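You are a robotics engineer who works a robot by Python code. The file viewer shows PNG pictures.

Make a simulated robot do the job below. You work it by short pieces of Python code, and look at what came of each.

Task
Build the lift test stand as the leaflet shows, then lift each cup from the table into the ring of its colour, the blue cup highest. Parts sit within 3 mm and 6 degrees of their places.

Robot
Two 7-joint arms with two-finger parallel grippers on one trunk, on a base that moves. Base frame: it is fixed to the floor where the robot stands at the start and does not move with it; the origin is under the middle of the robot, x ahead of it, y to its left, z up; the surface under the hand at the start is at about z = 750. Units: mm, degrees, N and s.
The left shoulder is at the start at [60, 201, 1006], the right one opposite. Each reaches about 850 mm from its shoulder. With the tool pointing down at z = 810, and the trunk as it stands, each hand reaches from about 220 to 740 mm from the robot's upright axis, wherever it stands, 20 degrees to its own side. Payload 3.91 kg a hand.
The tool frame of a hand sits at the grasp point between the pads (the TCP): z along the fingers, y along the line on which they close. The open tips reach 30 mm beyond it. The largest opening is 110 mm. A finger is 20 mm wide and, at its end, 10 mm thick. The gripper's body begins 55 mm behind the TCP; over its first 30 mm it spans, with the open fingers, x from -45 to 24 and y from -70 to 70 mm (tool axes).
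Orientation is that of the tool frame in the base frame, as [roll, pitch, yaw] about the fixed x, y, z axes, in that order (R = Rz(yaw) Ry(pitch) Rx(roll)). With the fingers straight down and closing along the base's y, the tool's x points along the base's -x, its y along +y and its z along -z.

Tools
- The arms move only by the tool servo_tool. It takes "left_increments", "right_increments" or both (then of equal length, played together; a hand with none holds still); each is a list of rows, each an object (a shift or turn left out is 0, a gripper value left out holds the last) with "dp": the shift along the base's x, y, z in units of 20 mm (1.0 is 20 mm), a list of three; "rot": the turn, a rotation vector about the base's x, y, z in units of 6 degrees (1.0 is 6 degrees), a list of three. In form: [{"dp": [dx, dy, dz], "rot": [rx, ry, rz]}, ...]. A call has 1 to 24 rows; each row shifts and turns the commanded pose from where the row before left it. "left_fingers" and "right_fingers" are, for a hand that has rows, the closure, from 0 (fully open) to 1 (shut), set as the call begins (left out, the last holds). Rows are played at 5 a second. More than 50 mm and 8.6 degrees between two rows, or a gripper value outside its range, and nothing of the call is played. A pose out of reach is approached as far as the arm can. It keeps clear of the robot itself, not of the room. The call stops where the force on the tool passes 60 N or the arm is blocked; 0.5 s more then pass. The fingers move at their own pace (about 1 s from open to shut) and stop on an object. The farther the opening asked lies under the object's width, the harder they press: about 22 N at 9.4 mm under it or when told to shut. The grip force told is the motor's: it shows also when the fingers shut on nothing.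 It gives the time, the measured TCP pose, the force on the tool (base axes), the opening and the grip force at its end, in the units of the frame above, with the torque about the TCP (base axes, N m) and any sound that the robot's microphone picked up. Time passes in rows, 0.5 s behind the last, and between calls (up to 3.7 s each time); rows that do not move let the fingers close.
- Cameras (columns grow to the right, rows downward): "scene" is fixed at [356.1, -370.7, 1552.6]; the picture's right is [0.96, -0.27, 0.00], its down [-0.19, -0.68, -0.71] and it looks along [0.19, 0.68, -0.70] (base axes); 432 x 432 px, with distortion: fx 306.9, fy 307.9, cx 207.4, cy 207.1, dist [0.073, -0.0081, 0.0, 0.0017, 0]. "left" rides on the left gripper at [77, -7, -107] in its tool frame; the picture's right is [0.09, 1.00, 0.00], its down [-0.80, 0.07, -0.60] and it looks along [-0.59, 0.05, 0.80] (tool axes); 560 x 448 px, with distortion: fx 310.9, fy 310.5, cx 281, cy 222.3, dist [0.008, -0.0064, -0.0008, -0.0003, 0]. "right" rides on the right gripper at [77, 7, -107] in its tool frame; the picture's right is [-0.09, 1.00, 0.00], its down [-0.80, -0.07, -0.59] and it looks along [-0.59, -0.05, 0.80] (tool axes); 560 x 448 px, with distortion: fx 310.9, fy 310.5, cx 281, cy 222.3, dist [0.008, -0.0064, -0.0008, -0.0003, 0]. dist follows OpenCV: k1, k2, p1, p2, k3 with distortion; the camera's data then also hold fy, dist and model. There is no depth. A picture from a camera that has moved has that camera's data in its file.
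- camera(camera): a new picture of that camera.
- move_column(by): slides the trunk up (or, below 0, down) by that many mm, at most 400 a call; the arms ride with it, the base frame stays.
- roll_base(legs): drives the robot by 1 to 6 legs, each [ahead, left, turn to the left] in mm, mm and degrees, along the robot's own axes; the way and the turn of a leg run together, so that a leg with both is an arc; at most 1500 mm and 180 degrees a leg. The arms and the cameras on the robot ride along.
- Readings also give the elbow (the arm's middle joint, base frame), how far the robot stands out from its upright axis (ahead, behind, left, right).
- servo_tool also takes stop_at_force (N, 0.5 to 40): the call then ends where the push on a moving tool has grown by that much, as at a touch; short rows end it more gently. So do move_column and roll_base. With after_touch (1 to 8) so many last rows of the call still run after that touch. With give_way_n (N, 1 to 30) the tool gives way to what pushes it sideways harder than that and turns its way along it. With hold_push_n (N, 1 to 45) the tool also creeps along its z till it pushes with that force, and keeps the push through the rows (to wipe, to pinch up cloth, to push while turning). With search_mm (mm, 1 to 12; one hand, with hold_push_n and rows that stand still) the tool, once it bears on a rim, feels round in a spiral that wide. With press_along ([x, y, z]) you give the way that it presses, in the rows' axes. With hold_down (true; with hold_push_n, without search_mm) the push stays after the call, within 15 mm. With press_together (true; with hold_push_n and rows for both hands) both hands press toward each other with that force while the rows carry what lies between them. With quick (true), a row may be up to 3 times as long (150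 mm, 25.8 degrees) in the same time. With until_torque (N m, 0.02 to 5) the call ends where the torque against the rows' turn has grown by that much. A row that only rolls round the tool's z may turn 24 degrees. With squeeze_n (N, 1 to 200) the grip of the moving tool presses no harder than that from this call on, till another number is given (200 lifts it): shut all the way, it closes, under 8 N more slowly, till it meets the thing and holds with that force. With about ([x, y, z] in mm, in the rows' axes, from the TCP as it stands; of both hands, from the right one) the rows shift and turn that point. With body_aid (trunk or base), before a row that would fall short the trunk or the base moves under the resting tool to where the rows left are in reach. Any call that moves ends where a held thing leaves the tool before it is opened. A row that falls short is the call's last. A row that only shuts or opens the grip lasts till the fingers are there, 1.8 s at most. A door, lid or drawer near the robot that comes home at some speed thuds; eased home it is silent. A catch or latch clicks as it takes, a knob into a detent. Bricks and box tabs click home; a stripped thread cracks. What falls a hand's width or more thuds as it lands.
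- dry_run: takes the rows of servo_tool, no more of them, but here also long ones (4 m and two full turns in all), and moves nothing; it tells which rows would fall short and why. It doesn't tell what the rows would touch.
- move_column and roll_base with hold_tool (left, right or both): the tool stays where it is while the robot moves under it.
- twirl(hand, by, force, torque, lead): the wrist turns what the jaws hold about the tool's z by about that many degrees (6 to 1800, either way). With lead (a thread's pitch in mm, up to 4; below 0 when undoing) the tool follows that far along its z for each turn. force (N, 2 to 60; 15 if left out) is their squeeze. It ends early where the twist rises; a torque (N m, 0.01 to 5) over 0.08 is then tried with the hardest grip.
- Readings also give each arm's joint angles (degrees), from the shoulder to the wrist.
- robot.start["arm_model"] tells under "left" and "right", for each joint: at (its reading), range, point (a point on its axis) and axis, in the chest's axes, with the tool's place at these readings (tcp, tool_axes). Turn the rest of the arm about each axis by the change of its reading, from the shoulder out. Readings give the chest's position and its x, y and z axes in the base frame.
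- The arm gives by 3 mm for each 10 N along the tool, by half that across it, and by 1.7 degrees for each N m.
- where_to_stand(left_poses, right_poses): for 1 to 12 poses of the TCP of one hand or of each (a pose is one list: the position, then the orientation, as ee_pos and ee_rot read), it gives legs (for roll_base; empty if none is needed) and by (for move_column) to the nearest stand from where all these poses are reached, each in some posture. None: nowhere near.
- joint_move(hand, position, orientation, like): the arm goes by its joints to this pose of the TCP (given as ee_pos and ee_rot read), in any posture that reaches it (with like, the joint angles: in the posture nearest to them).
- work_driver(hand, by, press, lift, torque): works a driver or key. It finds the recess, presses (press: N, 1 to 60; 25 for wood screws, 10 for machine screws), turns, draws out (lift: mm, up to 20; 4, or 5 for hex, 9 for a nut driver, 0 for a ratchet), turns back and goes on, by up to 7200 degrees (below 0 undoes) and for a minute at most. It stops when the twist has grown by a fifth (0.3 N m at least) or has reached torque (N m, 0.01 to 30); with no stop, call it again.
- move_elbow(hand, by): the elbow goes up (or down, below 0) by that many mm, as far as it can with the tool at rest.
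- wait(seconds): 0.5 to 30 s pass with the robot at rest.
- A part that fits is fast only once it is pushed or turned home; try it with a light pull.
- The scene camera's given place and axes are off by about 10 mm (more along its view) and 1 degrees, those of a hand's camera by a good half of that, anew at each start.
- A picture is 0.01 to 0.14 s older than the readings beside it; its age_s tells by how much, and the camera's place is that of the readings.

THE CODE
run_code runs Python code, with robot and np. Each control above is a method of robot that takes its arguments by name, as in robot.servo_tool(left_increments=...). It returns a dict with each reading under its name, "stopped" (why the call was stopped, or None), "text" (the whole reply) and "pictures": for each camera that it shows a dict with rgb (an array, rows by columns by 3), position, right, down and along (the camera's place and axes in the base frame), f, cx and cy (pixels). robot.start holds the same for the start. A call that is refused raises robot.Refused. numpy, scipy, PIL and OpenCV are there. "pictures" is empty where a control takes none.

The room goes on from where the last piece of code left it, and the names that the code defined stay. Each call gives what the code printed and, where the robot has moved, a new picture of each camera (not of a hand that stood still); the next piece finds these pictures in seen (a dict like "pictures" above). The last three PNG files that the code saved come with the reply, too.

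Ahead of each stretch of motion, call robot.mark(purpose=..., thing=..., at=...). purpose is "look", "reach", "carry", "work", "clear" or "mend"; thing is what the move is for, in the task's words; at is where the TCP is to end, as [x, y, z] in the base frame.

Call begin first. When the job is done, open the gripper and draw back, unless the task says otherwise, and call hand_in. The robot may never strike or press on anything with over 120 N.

Request:
begin()

```text
The code runs in /workdir/runs/start0.
time_s: 0.0
left_ee_pos: [309.2, 415.0, 1074.9]
left_ee_rot: [-179.9, -0.1, -180.0]
left_force: [0.2, -0.7, -0.4]
left_moment: [0.01, 0.01, 0.0]
left_finger_gap: 110.1
left_grasp_force: 0.1
left_joint angles: [17.4, -7.1, -4.9, 97.7, -19.3, 81.9, -20.8]
left_elbow: [19.8, 306.2, 1323.8]
right_ee_pos: [444.6, 26.4, 1005.6]
right_ee_rot: [-179.9, 0.0, 179.9]
right_force: [0.7, 0.4, 0.3]
right_moment: [-0.05, 0.0, -0.01]
right_finger_gap: 110.0
right_grasp_force: 0.1
right_joint angles: [-40.3, 37.3, -6.2, 82.3, -13.2, 72.7, 40.3]
right_elbow: [217.1, -168.2, 1302.9]
trunk travel left (down, up): [-450.0, 140.0]
robot x, y, heading: [1.0, 1.4, -0.0]
stands out: [498.0, 287.0, 486.0, 298.0]
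chest position: [1.7, 0.7, 1005.5]
chest axes: [[1.0, 0.0, -0.0013], [0.0, 1.0, -0.001], [0.0013, 0.001, 1.0]]
at 0 s; pictures: scene, right, left
```

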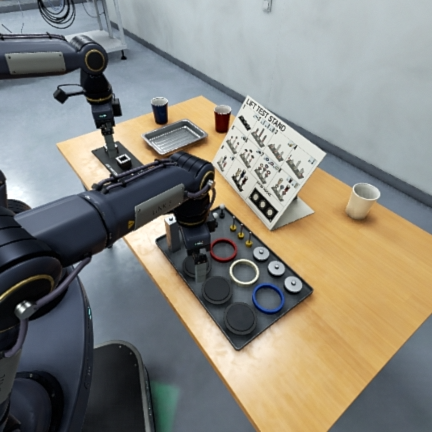

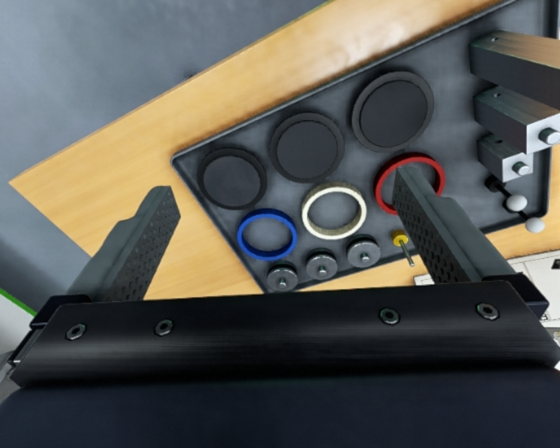

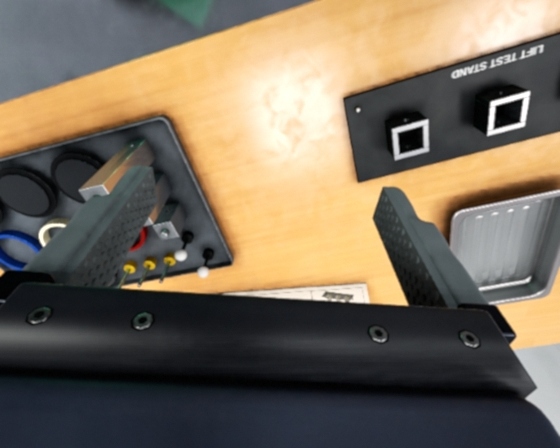

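```python
from PIL import Image
import cv2, json
print(robot.start.keys())
P=robot.start['pictures']
for k,v in P.items():
    print(k,{a:(b if a!='rgb' else b.shape) for a,b in v.items()})
def up(img,box,s,name):
    x0,y0,x1,y1=box
    c=img[y0:y1,x0:x1]
    Image.fromarray(c).resize((int((x1-x0)*s),int((y1-y0)*s)),Image.LANCZOS).save(name)
up(P['scene']['rgb'],(200,85,340,240),7,'a.png')
up(P['scene']['rgb'],(140,190,330,360),6,'b.png')
up(P['scene']['rgb'],(50,80,250,220),5,'c.png')
print(robot.start['arm_model'])
```

```text
dict_keys(['stopped', 'text', 'time_s', 'left_ee_pos', 'left_ee_rot', 'left_force', 'left_moment', 'left_finger_gap', 'left_grasp_force', 'left_joint angles', 'left_elbow', 'right_ee_pos', 'right_ee_rot', 'right_force', 'right_moment', 'right_finger_gap', 'right_grasp_force', 'right_joint angles', 'right_elbow', 'trunk travel left (down, up)', 'robot x, y, heading', 'stands out', 'chest position', 'chest axes', 'pictures', 'arm_model'])
scene {'position': array([ 356.1, -370.7, 1552.6]), 'right': array([ 0.962 , -0.2731,  0.    ]), 'down': array([-0.1918, -0.6756, -0.7119]), 'along': array([ 0.1944,  0.6848, -0.7023]), 'f': 306.9, 'cx': 207.4, 'cy': 207.1, 'fy': 307.9, 'dist': array([ 0.073 , -0.0081,  0.    ,  0.0017,  0.    ]), 'model': 'radial', 'age_s': 0.121, 'rgb': (432, 432, 3)}
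right {'position': array([ 368.3,   31.1, 1112.4]), 'right': array([ 0.0883,  0.9961, -0.    ]), 'down': array([ 0.7999, -0.0709,  0.5959]), 'along': array([ 0.5936, -0.0526, -0.8031]), 'f': 310.9, 'cx': 281.0, 'cy': 222.3, 'fy': 310.5, 'dist': array([ 0.008 , -0.0064, -0.0008, -0.0003,  0.    ]), 'model': 'radial', 'age_s': 0.129, 'rgb': (448, 560, 3)}
left {'position': array([ 232.7,  408.5, 1181.8]), 'right': array([-8.820e-02,  9.961e-01, -7.000e-04]), 'down': array([0.8027, 0.0716, 0.592 ]), 'along': array([ 0.5897,  0.0516, -0.8059]), 'f': 310.9, 'cx': 281.0, 'cy': 222.3, 'fy': 310.5, 'dist': array([ 0.008 , -0.0064, -0.0008, -0.0003,  0.    ]), 'model': 'radial', 'age_s': 0.106, 'rgb': (448, 560, 3)}
{'left': {'at': [17.43, -7.14, -4.87, 97.74, -19.29, 81.93, -20.83], 'range': [[-129.0, 129.0], [-84.0, 118.0], [-147.0, 147.0], [2.0, 152.0], [-164.0, 164.0], [-115.0, 115.0], [-172.0, 172.0]], 'point': [[58.9, 145.4, -150.7], [58.7, 200.4, 0.5], [46.5, 231.3, 96.3], [18.2, 303.3, 319.9], [110.6, 338.5, 306.1], [306.9, 413.2, 276.7], [307.0, 413.3, 206.7]], 'axis': [[-0.0012, 0.342, 0.9397], [-0.2992, 0.8965, -0.3267], [0.1199, -0.3043, -0.945], [-0.3785, 0.8659, -0.3269], [-0.9256, -0.3523, 0.1385], [-0.3557, 0.9346, 0.0003], [-0.0016, -0.0009, 1.0]], 'slides': [False, False, False, False, False, False, False], 'tcp': [307.3, 413.4, 71.7], 'tool_axes': [[-1.0, 0.0, -0.0016], [0.0, 1.0, 0.0009], [0.0016, 0.0009, -1.0]]}, 'right': {'at': [-40.31, 37.34, -6.16, 82.27, -13.22, 72.68, 40.34], 'range': [[-129.0, 129.0], [-84.0, 118.0], [-147.0, 147.0], [2.0, 152.0], [-164.0, 164.0], [-115.0, 115.0], [-172.0, 172.0]], 'point': [[58.9, -147.0, -151.0], [58.7, -202.4, 0.1], [105.4, -192.7, 89.6], [214.6, -170.2, 298.3], [287.3, -108.5, 268.8], [441.9, 22.6, 206.1], [442.1, 22.6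, 136.1]], 'axis': [[0.0012, 0.3438, -0.9391], [-0.6473, 0.716, 0.2613], [0.4613, 0.0951, 0.8821], [-0.5785, 0.7861, 0.2177], [0.7287, 0.6179, -0.2953], [-0.647, 0.7625, -0.0009], [0.0025, 0.0009, -1.0]], 'slides': [False, False, False, False, False, False, False], 'tcp': [442.4, 22.8, 1.1], 'tool_axes': [[-1.0, 0.0004, -0.0025], [0.0004, 1.0, 0.0009], [0.0025, 0.0009, -1.0]]}}
at 0 s; pictures: a.png, b.png, c.png
```

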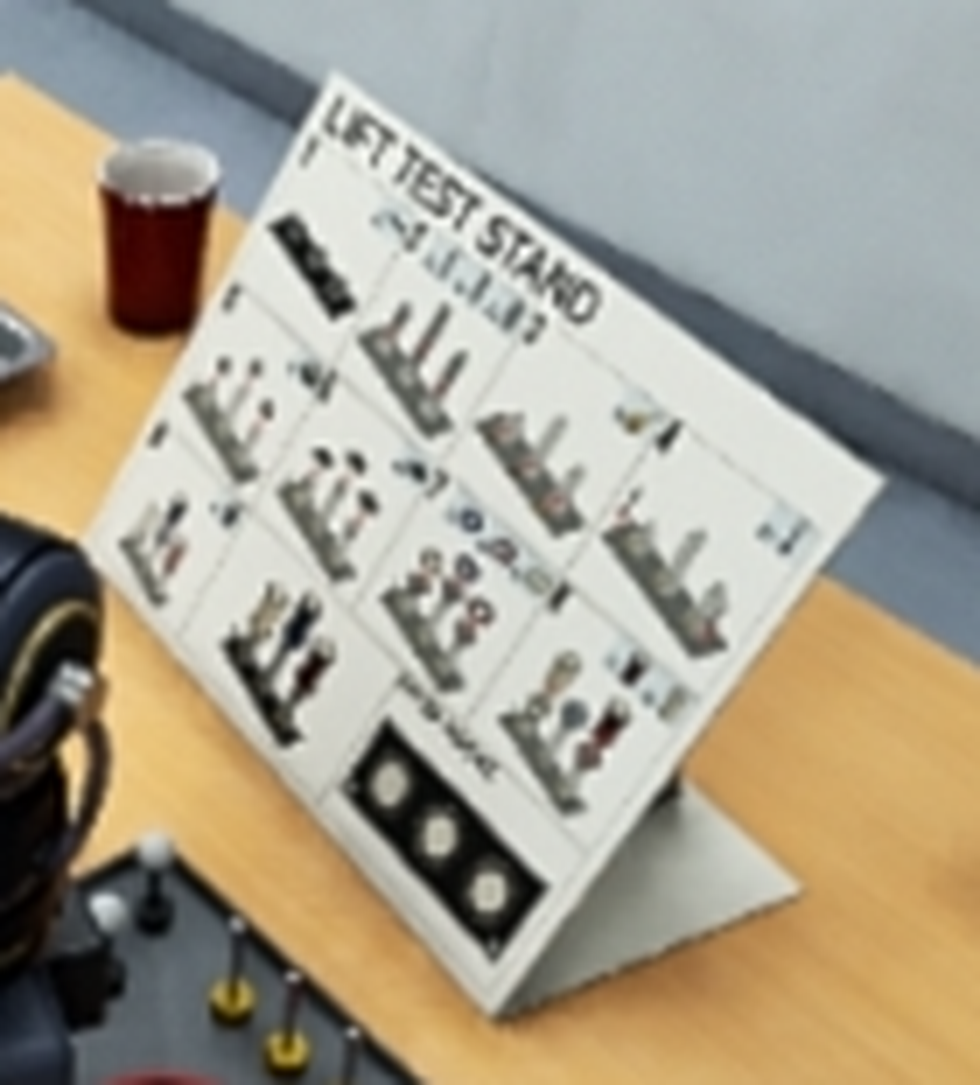

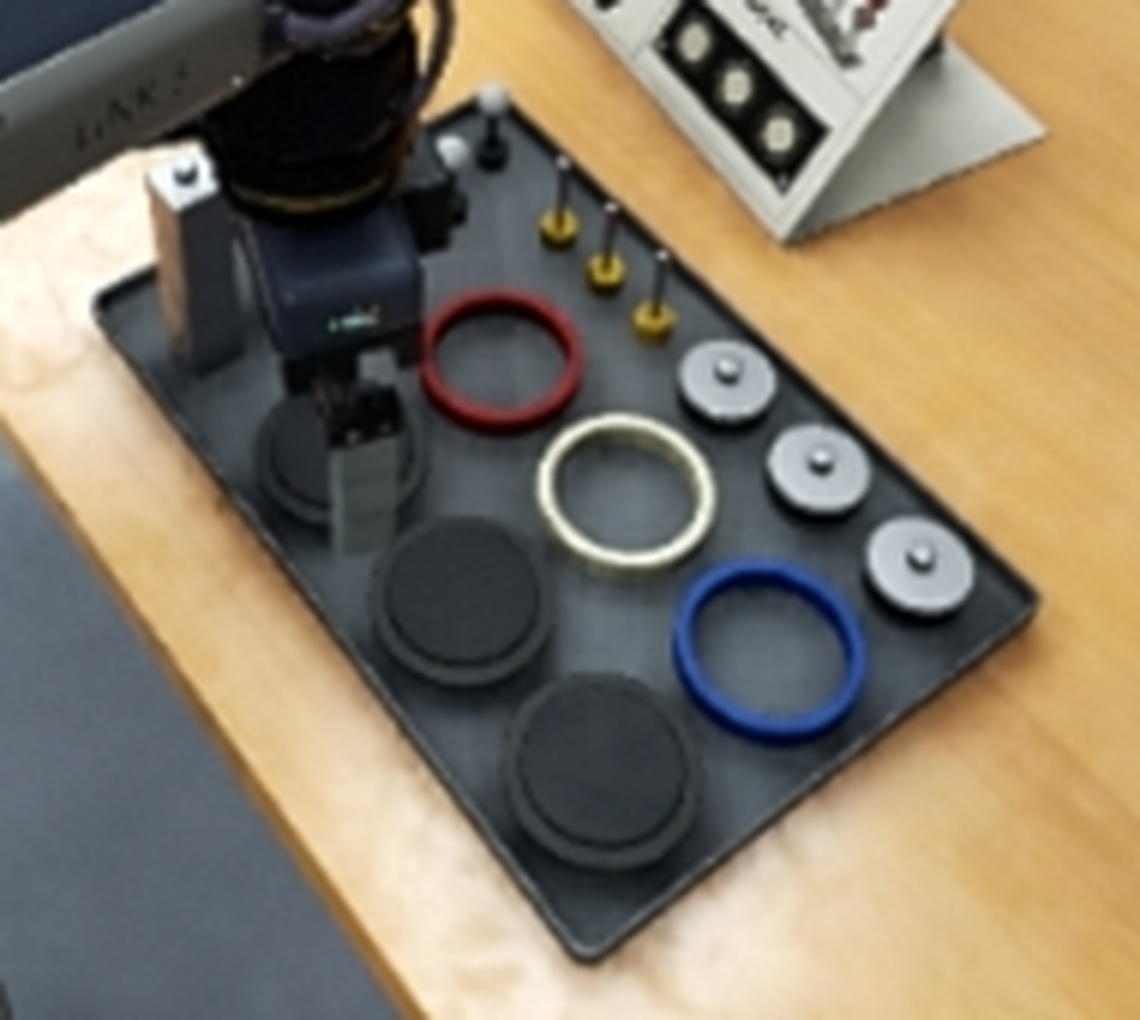

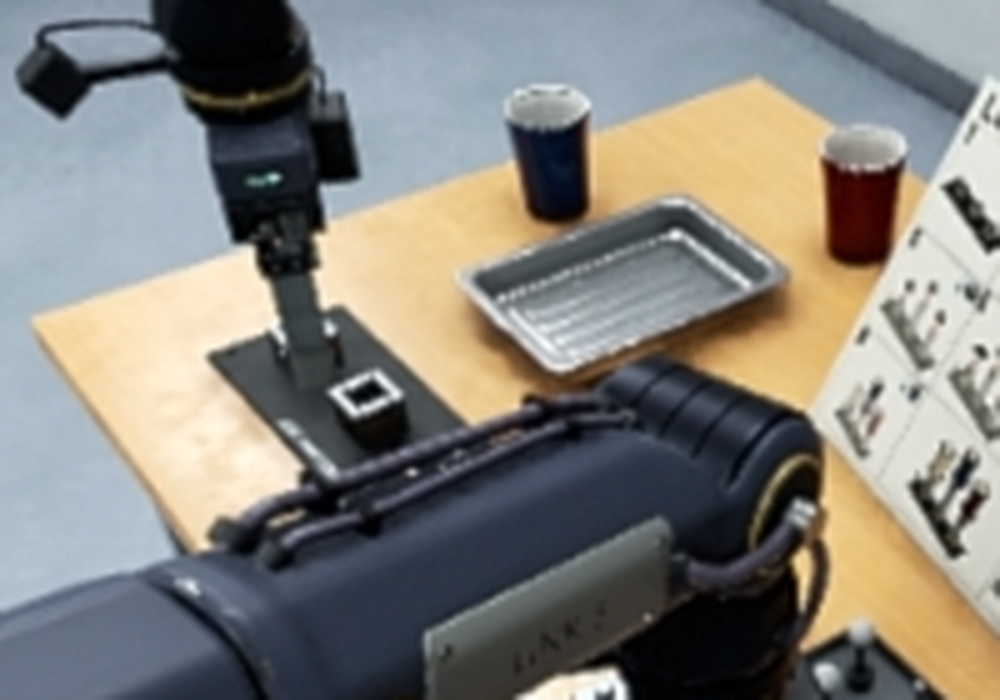

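```python
from scipy.spatial.transform import Rotation as Rot
def Kof(c): return np.array([[c['f'],0,c['cx']],[0,c.get('fy',c['f']),c['cy']],[0,0,1.]])
def Rof(c): return np.array([c['right'],c['down'],c['along']]).T
def ray(c,uv):
    p=cv2.undistortPoints(np.array(uv,float).reshape(-1,1,2),Kof(c),np.array(c['dist'],float)).reshape(-1,2)
    d=np.c_[p,np.ones(len(p))]@Rof(c).T
    return d/np.linalg.norm(d,axis=1,keepdims=True)
def onz(c,uv,z):
    d=ray(c,uv); o=np.array(c['position'])
    return o+d*((z-o[2])/d[:,2])[:,None]
def proj(c,X):
    X=np.array(X,float).reshape(-1,3)
    Y=(X-c['position'])@Rof(c)
    uv,_=cv2.projectPoints(Y,np.zeros(3),np.zeros(3),Kof(c),np.array(c['dist'],float))
    return uv.reshape(-1,2)
def tri(obs):
    A=np.zeros((3,3));b=np.zeros(3)
    for c,uv in obs:
        d=ray(c,[uv])[0];M=np.eye(3)-np.outer(d,d);A+=M;b+=M@c['position']
    X=np.linalg.solve(A,b)
    return X,[np.round(proj(c,X)[0]-uv,1) for c,uv in obs]
np.set_printoptions(precision=1,suppress=True,linewidth=160)
S0,R0,L0=P['scene'],P['right'],P['left']
print('table',onz(S0,[(56,144),(201,95),(258,432),(326,432),(432,321),(432,236)],750))
print('leaflet bottom',onz(S0,[(212,163),(271,230),(314,212)],750))
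print('tray',onz(S0,[(156,240),(221,206),(313,290),(238,349)],760))
print('tray R',onz(R0,[(171,158),(268,292),(547,213)],760))
print('tray L',onz(L0,[(164,116),(233,262)],760))
print('plate L',onz(L0,[(344,98),(358,182)],758))
print('plate S',onz(S0,[(91,151),(118,141)],758))
print('cups',onz(S0,[(161,121),(222,129),(357,213)],750))
print('metal tray',onz(S0,[(141,135),(186,118),(208,135),(162,155)],775))
up(R0['rgb'],(150,0,560,300),3,'a.png')
up(L0['rgb'],(0,90,280,300),4,'b.png')
up(L0['rgb'],(320,10,560,320),4,'c.png')
```

```text
table [[  20.6  998.1  750. ]
 [ 794.8 1312.3  750. ]
 [ 497.  -260.4  750. ]
 [ 633.8 -296.4  750. ]
 [1028.5 -156.8  750. ]
 [1251.1   80.7  750. ]]
leaflet bottom [[671.8 668.3 750. ]
 [758.6 244.2 750. ]
 [943.4 282.  750. ]]
tray [[369.5 299.9 760. ]
 [625.3 394.  760. ]
 [773.6  -3.5 760. ]
 [511.8 -99.  760. ]]
tray R [[ 519.4 -117.2  760. ]
 [ 773.4  -26.9  760. ]
 [ 645.5  374.8  760. ]]
tray L [[378.7 263.4 760. ]
 [640.6 354.8 760. ]]
plate L [[334.8 499.8 758. ]
 [455.3 547.2 758. ]]
plate S [[173.1 887.7 758. ]
 [294.2 938.8 758. ]]
cups [[ 520.  1082.5  750. ]
 [ 798.8  923.1  750. ]
 [1086.2  236.4  750. ]]
metal tray [[ 402.6  934.4  775. ]
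 [ 641.7 1032.9  775. ]
 [ 705.5  850.1  775. ]
 [ 469.4  749.9  775. ]]
at 0 s; pictures: a.png, b.png, c.png
```

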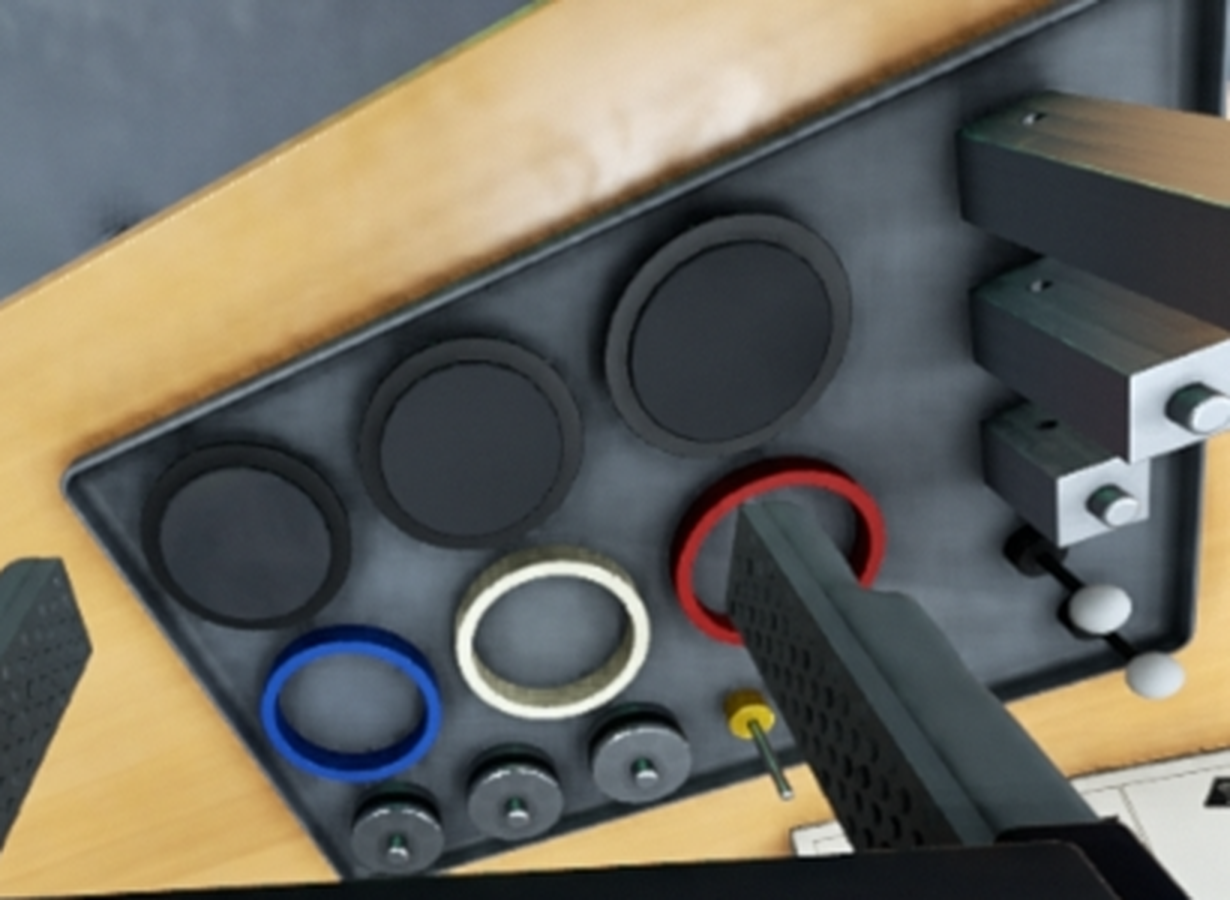

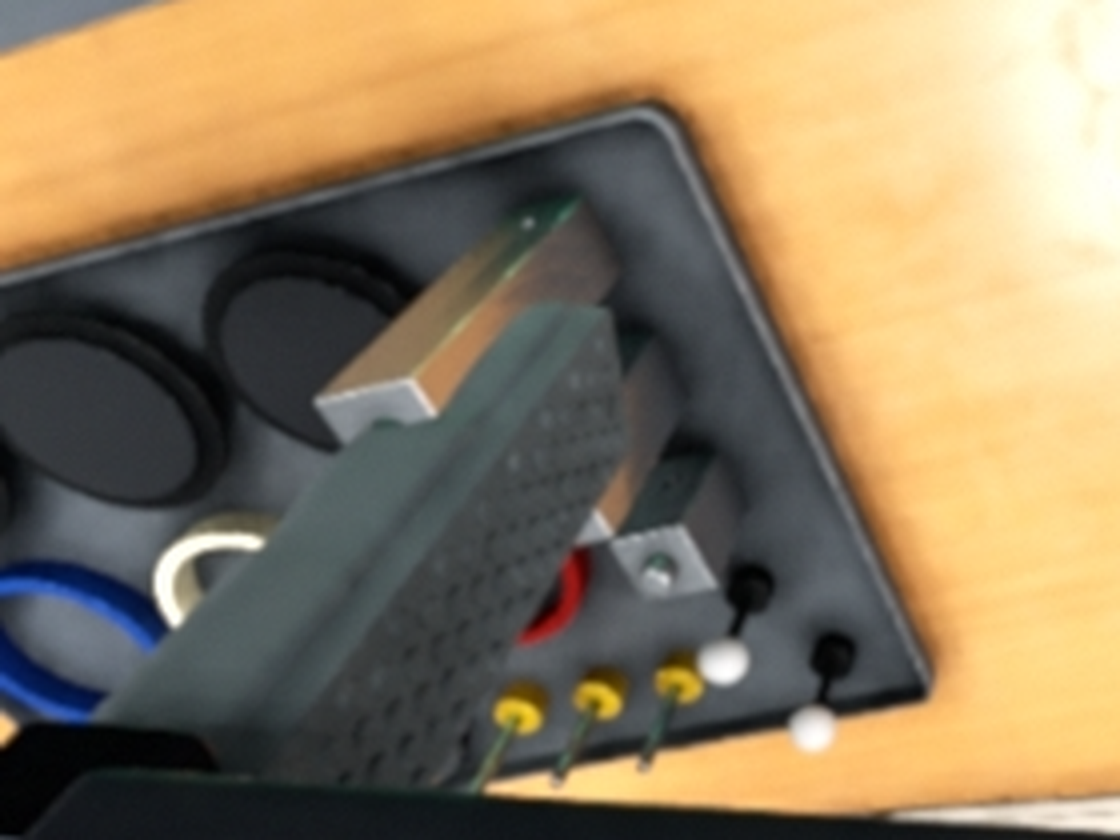

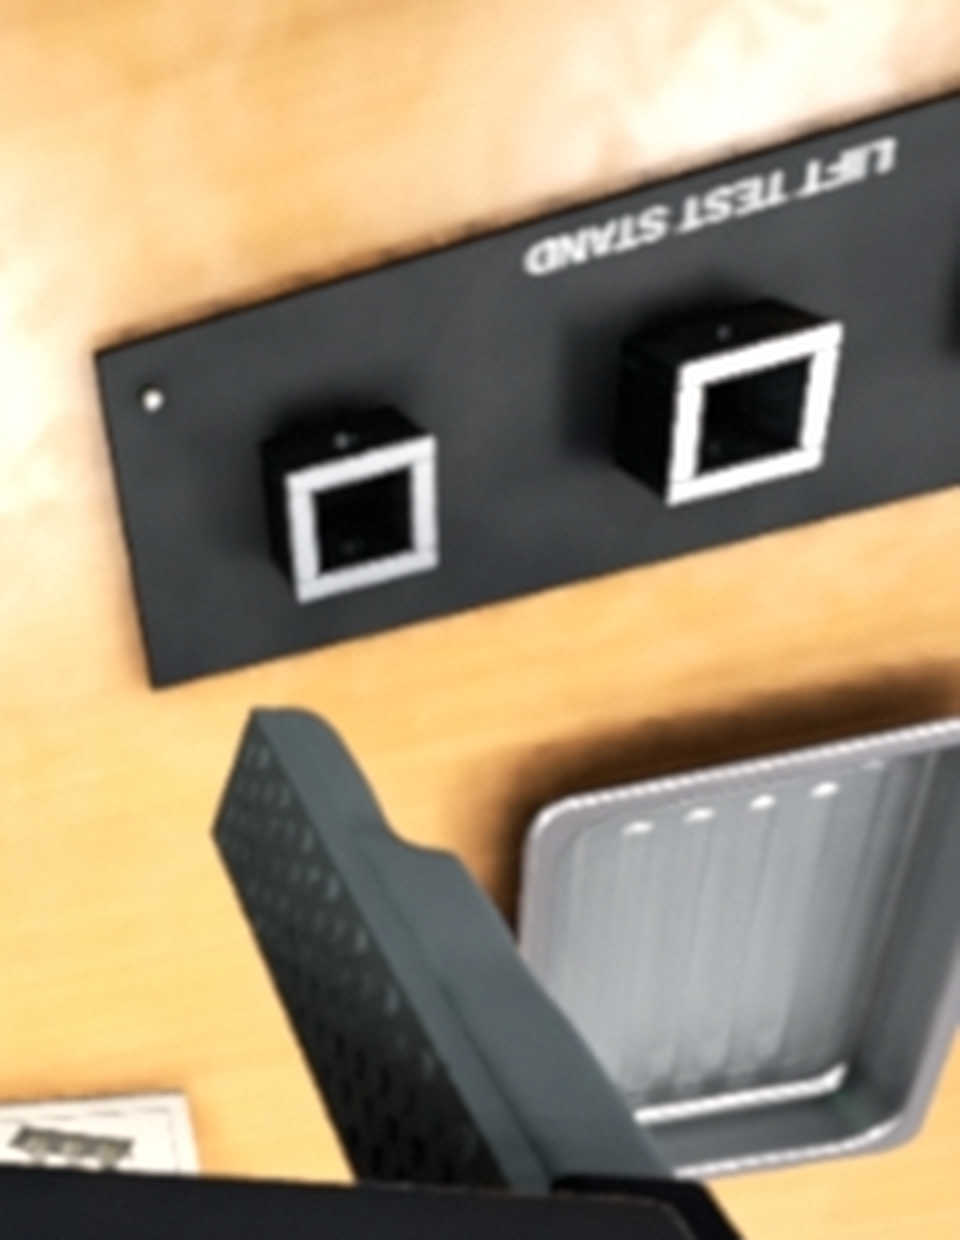

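```python
from scipy.optimize import least_squares
cs=np.array([(247.3,94.5),(326.0,153.3),(270.5,230.2),(211.7,162.5)])
def leaf(p):
    x,y,yaw,t,w,h=p
    e=np.array([np.sin(yaw),-np.cos(yaw),0]); f=np.array([np.cos(yaw),np.sin(yaw),0])
    upv=f*np.sin(t)+np.array([0,0,1])*np.cos(t); o=np.array([x,y,752])
    return np.array([o+upv*h,o+upv*h+e*w,o+e*w,o]),e,upv
r=least_squares(lambda p:(proj(S0,leaf(p)[0])-cs).ravel(),[672,668,.2,.5,430,320])
LF,le,lu=leaf(r.x); print(r.x[[0,1,4,5]],np.degrees(r.x[2:4]),r.fun);print(LF)
# shift by the left camera's view of the bottom edge
print(onz(L0,[(367,283),(225,293)],752), onz(R0,[(414,276),(555,251)],752))
print(proj(L0,LF),proj(R0,LF))
def Rt(yaw,pitch=0,roll=0):
    # tool down, camera toward the robot; pitch>0 swings the fingers forward
    return (Rot.from_euler('z',yaw,degrees=True)*Rot.from_euler('y',-pitch,degrees=True)*Rot.from_euler('x',roll,degrees=True)).as_matrix()@np.diag([-1,1,-1.])
def eul(R): return Rot.from_matrix(R).as_euler('xyz',degrees=True)
def RR(e): return Rot.from_euler('xyz',e,degrees=True).as_matrix()
CAMT={}
for h,c in (('left',L0),('right',R0)):
    Rh=RR(robot.start[h+'_ee_rot']); ph=np.array(robot.start[h+'_ee_pos'])
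    CAMT[h]=(Rh.T@(c['position']-ph),Rh.T@Rof(c)); print(h,CAMT[h][0]);print(np.round(CAMT[h][1],4).tolist())
def simcam(h,p,R):
    c=dict(L0); t,M=CAMT[h]; c['position']=np.array(p)+R@t; M=R@M
    c['right'],c['down'],c['along']=M.T; return c
up(S0['rgb'],(0,170,220,432),4,'a.png')
```

```text
[671.6 670.3 436.4 307.1] [11.  29.3] [-0.1  0.2  0.1 -0.1 -0.1  0.1  0.1 -0.1]
[[ 819.   699.  1019.9]
 [ 902.5  270.7 1019.9]
 [ 755.1  242.   752. ]
 [ 671.6  670.3  752. ]]
[[682.4 620.8 752. ]
 [737.7 337.1 752. ]] [[764.6 216.9 752. ]
 [727.7 425.1 752. ]]
[[431.5 472.2]
 [163.1 481.1]
 [179.  295.9]
 [392.8 280.8]] [[863.2 433.8]
 [514.6 512. ]
 [430.6 271. ]
 [746.1 209.5]]
left [  76.7   -6.7 -106.8]
[[0.0882, -0.8017, -0.5911], [0.9961, 0.0706, 0.053], [-0.0009, -0.5935, 0.8048]]
right [  76.3    4.4 -106.8]
[[-0.0866, -0.8, -0.5937], [0.9963, -0.0705, -0.0502], [-0.0017, -0.5958, 0.8032]]
at 0 s; pictures: a.png
```

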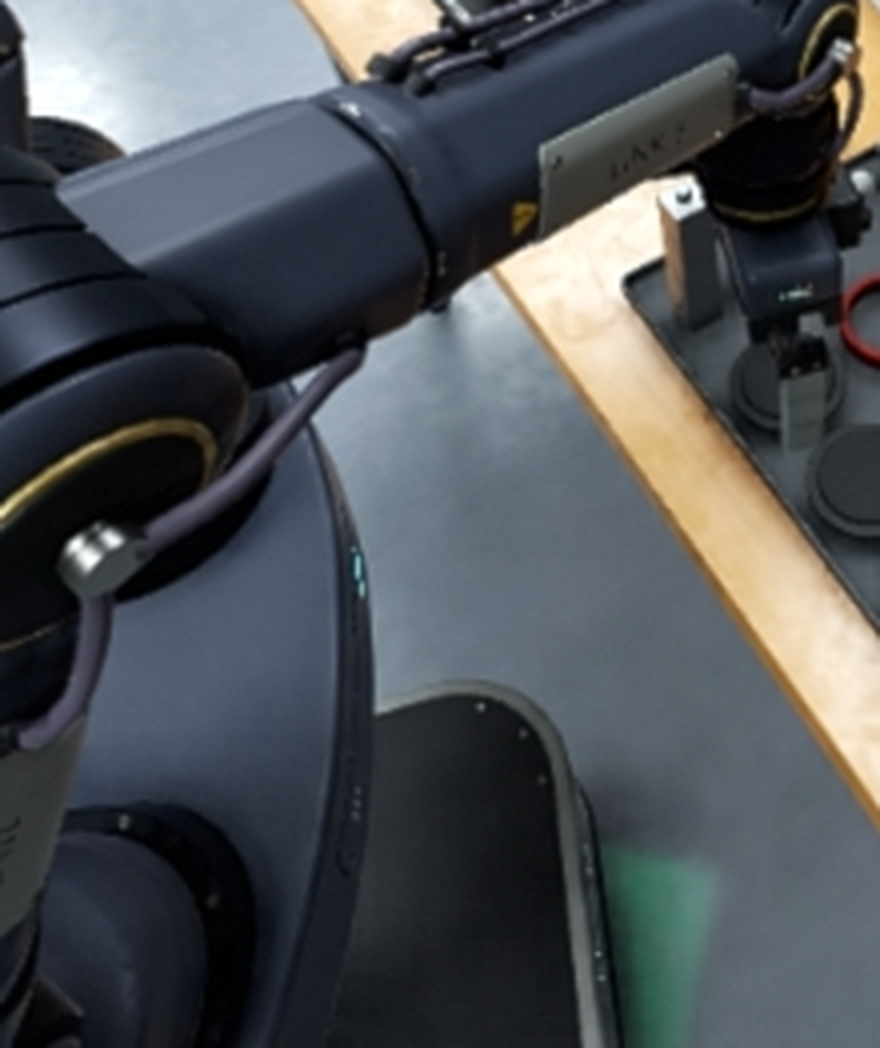

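```python
TH=np.radians(20.7)
U=np.array([np.cos(TH),np.sin(TH),0]);V=np.array([-np.sin(TH),np.cos(TH),0]);Z=np.array([0,0,1.])
def W(u,v,z): return U*u+V*v+Z*z
def T(X): X=np.array(X); return np.stack([X@U,X@V,X@Z],-1)
for z in (1000,900,800,700): print('trunk',z,onz(S0,[(93,320),(93,350),(85,420),(78,275)],z).tolist().__repr__()[:0],onz(S0,[(93,320),(93,350),(85,420),(78,275)],z))
for z in (200,300): print('base',z,onz(S0,[(95,347),(120,340),(143,365),(155,430)],z))
print('leg',T(onz(S0,[(110,247)],0)))
def pose(p,R): return [float(a) for a in p]+[float(a) for a in eul(R)]
def wts(**k):
    try:
        r=robot.where_to_stand(**k); print(r['text'][:300])
    except Exception as e: print('ERR',e)
wts(left_poses=[pose(W(555,695,850),Rt(20.7)),pose(W(680,-240,790),Rt(-30)),pose(W(510,-235,790),Rt(-30))])
wts(right_poses=[pose(W(555,695,850),Rt(50)),pose(W(680,-240,790),Rt(0)),pose(W(510,-235,790),Rt(0))])
wts(right_poses=[pose(W(1099,-164,820),Rt(20.7,70))])
wts(right_poses=[pose(W(1099,-164,820),Rt(20.7,45))])
wts(left_poses=[pose(W(1074,580,820),Rt(20.7,70))])
wts(left_poses=[pose(W(869,828,820),Rt(20.7,70))])
wts(left_poses=[pose(W(800,200,820),Rt(20.7,0))])
wts(left_poses=[pose(W(850,200,820),Rt(20.7,0))])
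wts(left_poses=[pose(W(900,200,820),Rt(20.7,0))])
```

```text
trunk 1000  [[ 224.9  -58.6 1000. ]
 [ 224.7 -113.2 1000. ]
 [ 213.5 -210.8 1000. ]
 [ 196.5   49.4 1000. ]]
trunk 900  [[ 201.2   -2.2  900. ]
 [ 200.9  -66.6  900. ]
 [ 187.7 -181.9  900. ]
 [ 167.6  125.4  900. ]]
trunk 800  [[ 177.5   54.3  800. ]
 [ 177.1  -20.   800. ]
 [ 161.9 -152.9  800. ]
 [ 138.7  201.4  800. ]]
trunk 700  [[ 153.7  110.8  700. ]
 [ 153.3   26.6  700. ]
 [ 136.1 -124.   700. ]
 [ 109.8  277.4  700. ]]
base 200 [[ 42.5 269.7 200. ]
 [145.1 268.7 200. ]
 [228.  141.5 200. ]
 [244.2 -80.5 200. ]]
base 300 [[  65.7  222.4  300. ]
 [ 160.7  221.4  300. ]
 [ 237.5  103.7  300. ]
 [ 252.5 -101.9  300. ]]
leg [[430.6 871.    0. ]]
legs: [[150.0, 150.0, 0.0], [0.0, 0.0, -15.0]]
by: 100.0
legs: [[225.0, 525.0, 0.0], [0.0, 0.0, 30.0]]
by: 100.0
legs: [[300.0, 225.0, 0.0], [0.0, 0.0, 15.0]]
by: -200.0
legs: [[300.0, 0.0, 0.0], [0.0, 0.0, 60.0]]
by: 100.0
legs: [[225.0, 300.0, 0.0]]
by: -200.0
legs: [[150.0, 375.0, 0.0]]
by: 100.0
legs: [[150.0, 75.0, 0.0]]
by: 100.0
legs: [[300.0, -75.0, 0.0]]
by: 100.0
legs: [[300.0, 75.0, 0.0]]
by: -200.0
at 0 s; pictures: scene
```

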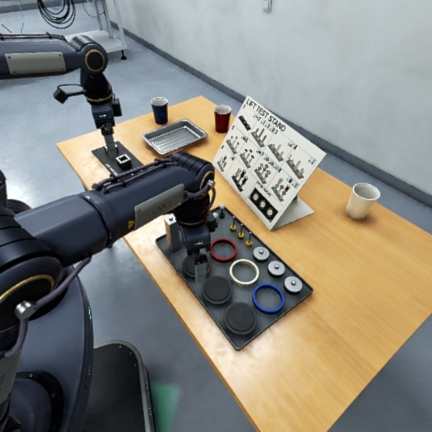

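```python
print('edge R',onz(R0,[(10,181),(150,101),(325,2)],750)); print('edge L',onz(L0,[(0,103),(160,52),(315,1)],750))
print(T(onz(R0,[(10,181),(150,101),(325,2)],750)),T(onz(L0,[(0,103),(160,52),(315,1)],750)))
print('discs',T(onz(R0,[(282.5,277.5),(322,265.5),(364,253)],770)))
print('plats',T(onz(R0,[(231.5,181),(307,149.5),(393.5,113.5)],772)))
print('rings',T(onz(R0,[(267.5,237),(334.5,213),(410,185)],765)))
print('sock',T(onz(L0,[(410.5,139.5),(509,113.5)],800)))
print('hole',T(onz(L0,[(358,109.7)],760)))
for n,a,b in [('short',(522.5,169),(164.5,233.5)),('ball1',(516.7,203.3),(181,255.5)),('ball2',(535,225),(203,272.2))]:
    X,e=tri([(R0,np.array(a)),(L0,np.array(b))]); print(n,X,T(X),e)
print('post feet R',T(onz(R0,[(470.5,74),(470,44),(500,30),(474.5,120),(474,96),(477.5,160),(477,140)],754)))
```

```text
edge R [[ 537.4 -342.3  750. ]
 [ 454.1 -124.2  750. ]
 [ 380.4   72.   750. ]]
edge L [[384.3  43.  750. ]
 [303.6 265.6 750. ]
 [236.3 447.1 750. ]]
[[ 381.7 -510.2  750. ]
 [ 380.9 -276.7  750. ]
 [ 381.3  -67.1  750. ]] [[374.7 -95.6 750. ]
 [377.9 141.1 750. ]
 [379.1 334.7 750. ]]
discs [[ 683.3 -256.7  770. ]
 [ 685.8 -190.9  770. ]
 [ 688.8 -125.6  770. ]]
plats [[ 498.8 -238.4  772. ]
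 [ 501.3 -137.9  772. ]
 [ 503.9  -37.7  772. ]]
rings [[ 603.  -242.2  765. ]
 [ 605.1 -140.7  765. ]
 [ 605.9  -39.1  765. ]]
sock [[550.5 417.9 800. ]
 [549.1 533.6 800. ]]
hole [[509.1 364.5 760. ]]
short [533.2 262.9 823.9] [591.7  57.5 823.9] [array([-0.6, -2.2]), array([0.1, 1.6])]
ball1 [582.7 279.6 815.3] [643.9  55.6 815.3] [array([-0.5, -1.6]), array([0. , 1.1])]
ball2 [616.6 312.2 815.7] [687.2  74.1 815.7] [array([-0.4, -1.3]), array([-0. ,  0.9])]
post feet R [[506.2  48.8 754. ]
 [476.6  51.4 754. ]
 [476.7  79.3 754. ]
 [559.8  47.8 754. ]
 [531.5  49.9 754. ]
 [614.5  46.1 754. ]
 [586.6  48.  754. ]]
at 0 s; pictures: none, as the robot has not moved
```

```python
from scipy.spatial.transform import Slerp
ST=dict(robot.start); LOG=[]
def keep(r,tag=''):
    global ST
    for k in r:
        if k not in('pictures','text'): ST[k]=r[k]
    return r
def cur(h): return np.array(ST[h+'_ee_pos'],float),RR(ST[h+'_ee_rot'])
def snap(cam,tag=''):
    r=robot.camera(camera=cam); c=dict(r['pictures'][cam]); c['cam']=cam; c['tag']=tag
    if cam!='scene': c['p'],c['R']=cur(cam); c['gap']=ST[cam+'_finger_gap']
    c['base']=ST['robot x, y, heading']
    LOG.append(c); return c
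for k,c in (('scene',S0),('right',R0),('left',L0)):
    c['cam']=k;c['tag']='start'
    if k!='scene': c['p'],c['R']=cur(k); c['gap']=110
    LOG.append(c)
def rep(h=None):
    print('t',ST['time_s'],'stopped',ST['stopped'],'base',ST['robot x, y, heading'])
    for a in ([h] if h else ['left','right']):
        p,R=cur(a); print(a,'p',p,'T',T(p),'rot',ST[a+'_ee_rot'],'F',ST[a+'_force'],'M',ST[a+'_moment'],'gap',ST[a+'_finger_gap'],'grip',ST[a+'_grasp_force'],'q',ST[a+'_joint angles'])
def arcleg(x,y,hd):
    x0,y0,h0=ST['robot x, y, heading']; t=np.radians(hd-h0); a=-(np.radians(h0)+t/2)
    d=np.array([[np.cos(a),-np.sin(a)],[np.sin(a),np.cos(a)]])@np.array([x-x0,y-y0])/np.sinc(t/2/np.pi)
    return [float(d[0]),float(d[1]),float(hd-h0)]
goal=W(105,314,0); leg=np.array(arcleg(goal[0],goal[1],42.7)); print(goal,leg)
robot.mark(purpose='reach',thing='stand between the tray and the base plate',at=[float(a) for a in W(510,290,1005)])
r=keep(robot.roll_base(legs=[(leg*0.55).tolist()])); print(r['text'])
S1=snap('scene');R1=snap('right');L1=snap('left')
```

```text
[-12.8 330.8   0. ] [109.6 319.2  42.7]
time_s: 2.0
left_ee_pos: [141.0, 688.3, 1075.7]
left_ee_rot: [-179.9, 0.0, -156.4]
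left_force: [0.0, 0.6, -0.1]
left_moment: [0.0, -0.06, 0.01]
left_finger_gap: 110.1
left_grasp_force: 0.2
left_joint angles: [17.5, -7.1, -4.9, 97.6, -19.2, 82.0, -21.0]
left_elbow: [-78.5, 470.9, 1323.7]
right_ee_pos: [422.2, 384.3, 1005.0]
right_ee_rot: [-179.7, -0.1, -156.5]
right_force: [0.9, 1.0, -0.2]
right_moment: [0.02, -0.01, -0.01]
right_finger_gap: 110.0
right_grasp_force: 0.0
right_joint angles: [-40.3, 37.4, -6.2, 82.2, -13.2, 72.8, 40.3]
right_elbow: [288.2, 115.4, 1304.4]
trunk travel left (down, up): [-450.0, 140.0]
robot x, y, heading: [22.3, 183.1, 23.6]
stands out: [498.0, 287.0, 486.0, 298.0]
chest position: [23.8, 182.8, 1005.6]
chest axes: [[0.9166, 0.3999, -0.0014], [-0.3999, 0.9166, -0.0012], [0.0008, 0.0017, 1.0]]
at 2 s; pictures: scene, right, left
```

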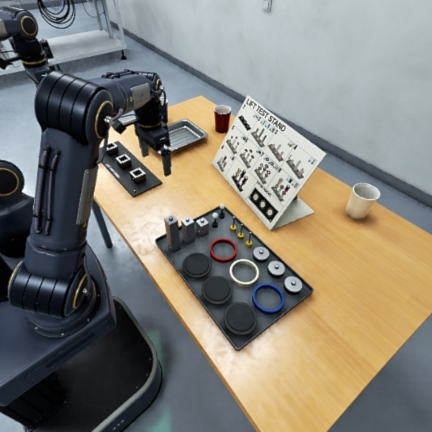

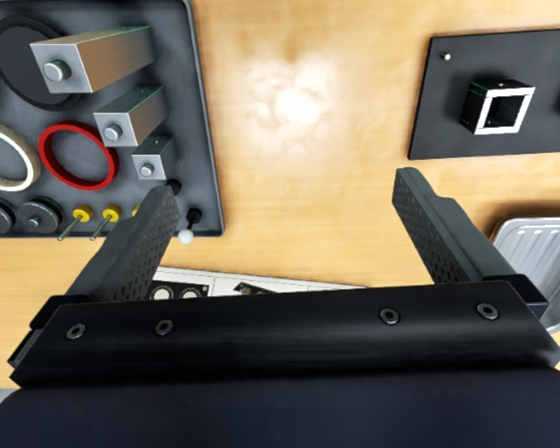

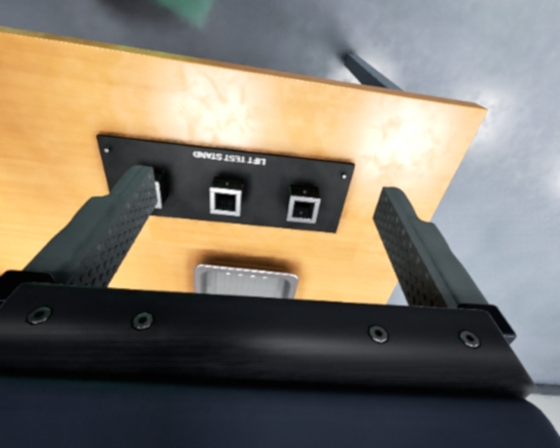

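```python
def torob(X):
    x0,y0,h0=ST['robot x, y, heading']; return (np.array(X)-[x0,y0,0])@Rot.from_euler('z',h0,degrees=True).as_matrix()
for z in (900,850,800,750): print(z,torob(onz(S1,[(115,321),(113,303),(103,268),(88,246),(0,400),(60,365)],z)).round(0).tolist())
up(S1['rgb'],(0,200,216,432),4,'a.png')
up(R1['rgb'],(0,0,260,260),4,'b.png')
up(L1['rgb'],(80,110,380,260),4,'c.png')
```

```text
900 [[125.0, -274.0, 900.0], [141.0, -233.0, 900.0], [165.0, -131.0, 900.0], [166.0, -42.0, 900.0], [-97.0, -273.0, 900.0], [4.0, -285.0, 900.0]]
850 [[128.0, -246.0, 850.0], [145.0, -202.0, 850.0], [171.0, -92.0, 850.0], [172.0, 4.0, 850.0], [-111.0, -245.0, 850.0], [-2.0, -258.0, 850.0]]
800 [[131.0, -218.0, 800.0], [150.0, -171.0, 800.0], [178.0, -53.0, 800.0], [178.0, 50.0, 800.0], [-124.0, -217.0, 800.0], [-9.0, -231.0, 800.0]]
750 [[134.0, -190.0, 750.0], [154.0, -139.0, 750.0], [184.0, -14.0, 750.0], [185.0, 96.0, 750.0], [-138.0, -188.0, 750.0], [-15.0, -203.0, 750.0]]
at 2 s; pictures: a.png, b.png, c.png
```

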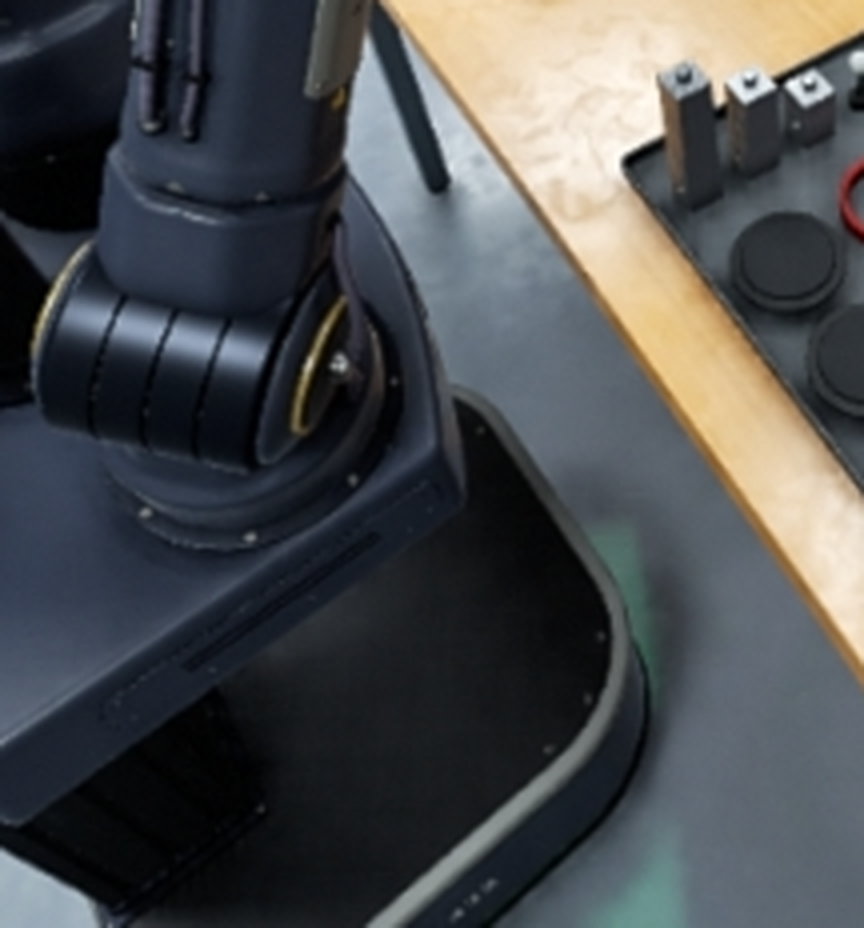

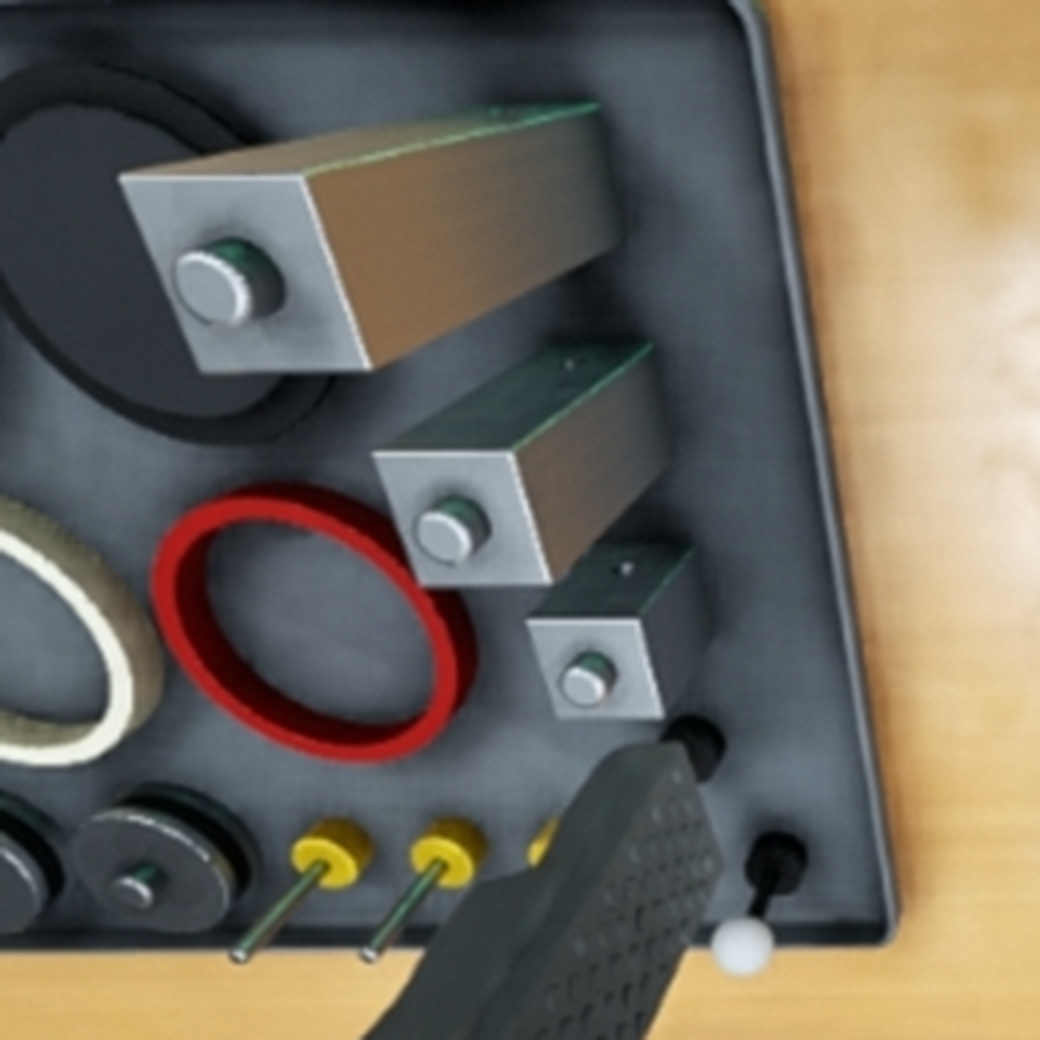

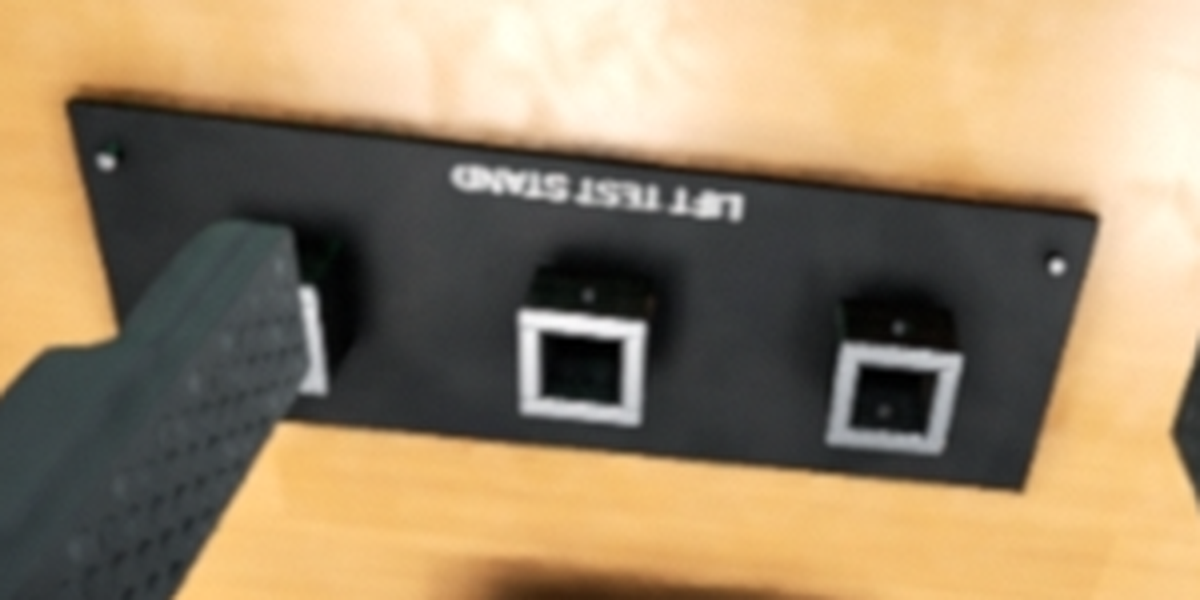

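```python
goal=W(120,316,0); leg=arcleg(goal[0],goal[1],42.7); print(goal,leg)
robot.mark(purpose='reach',thing='stand between the tray and the base plate',at=[float(a) for a in W(520,505,1005)])
r=keep(robot.roll_base(legs=[leg])); rep()
S2=snap('scene');R2=snap('right');L2=snap('left')
up(R2['rgb'],(100,0,560,300),2.6,'a.png')
```

```text
[  0.6 338.    0. ] [66.81718463170829, 142.25174753639922, 19.1]
t 3.8 stopped None base [7.2, 337.2, 42.8]
left p [ -54.4  853.1 1075.6] T [ 250.7  817.3 1075.6] rot [-179.9, 0.0, -137.2] F [0.3, 0.0, 0.3] M [0.01, 0.03, -0.01] gap 110.1 grip 0.1 q [17.5, -7.1, -4.9, 97.6, -19.2, 82.0, -21.0]
right p [ 311.6  657.3 1005.5] T [ 523.8  504.7 1005.5] rot [-179.8, -0.2, -137.2] F [-0.5, 0.0, 0.0] M [0.02, -0.02, -0.01] gap 110.0 grip 0.0 q [-40.3, 37.4, -6.2, 82.2, -13.2, 72.8, 40.3]
at 4 s; pictures: scene, right, left, a.png
```

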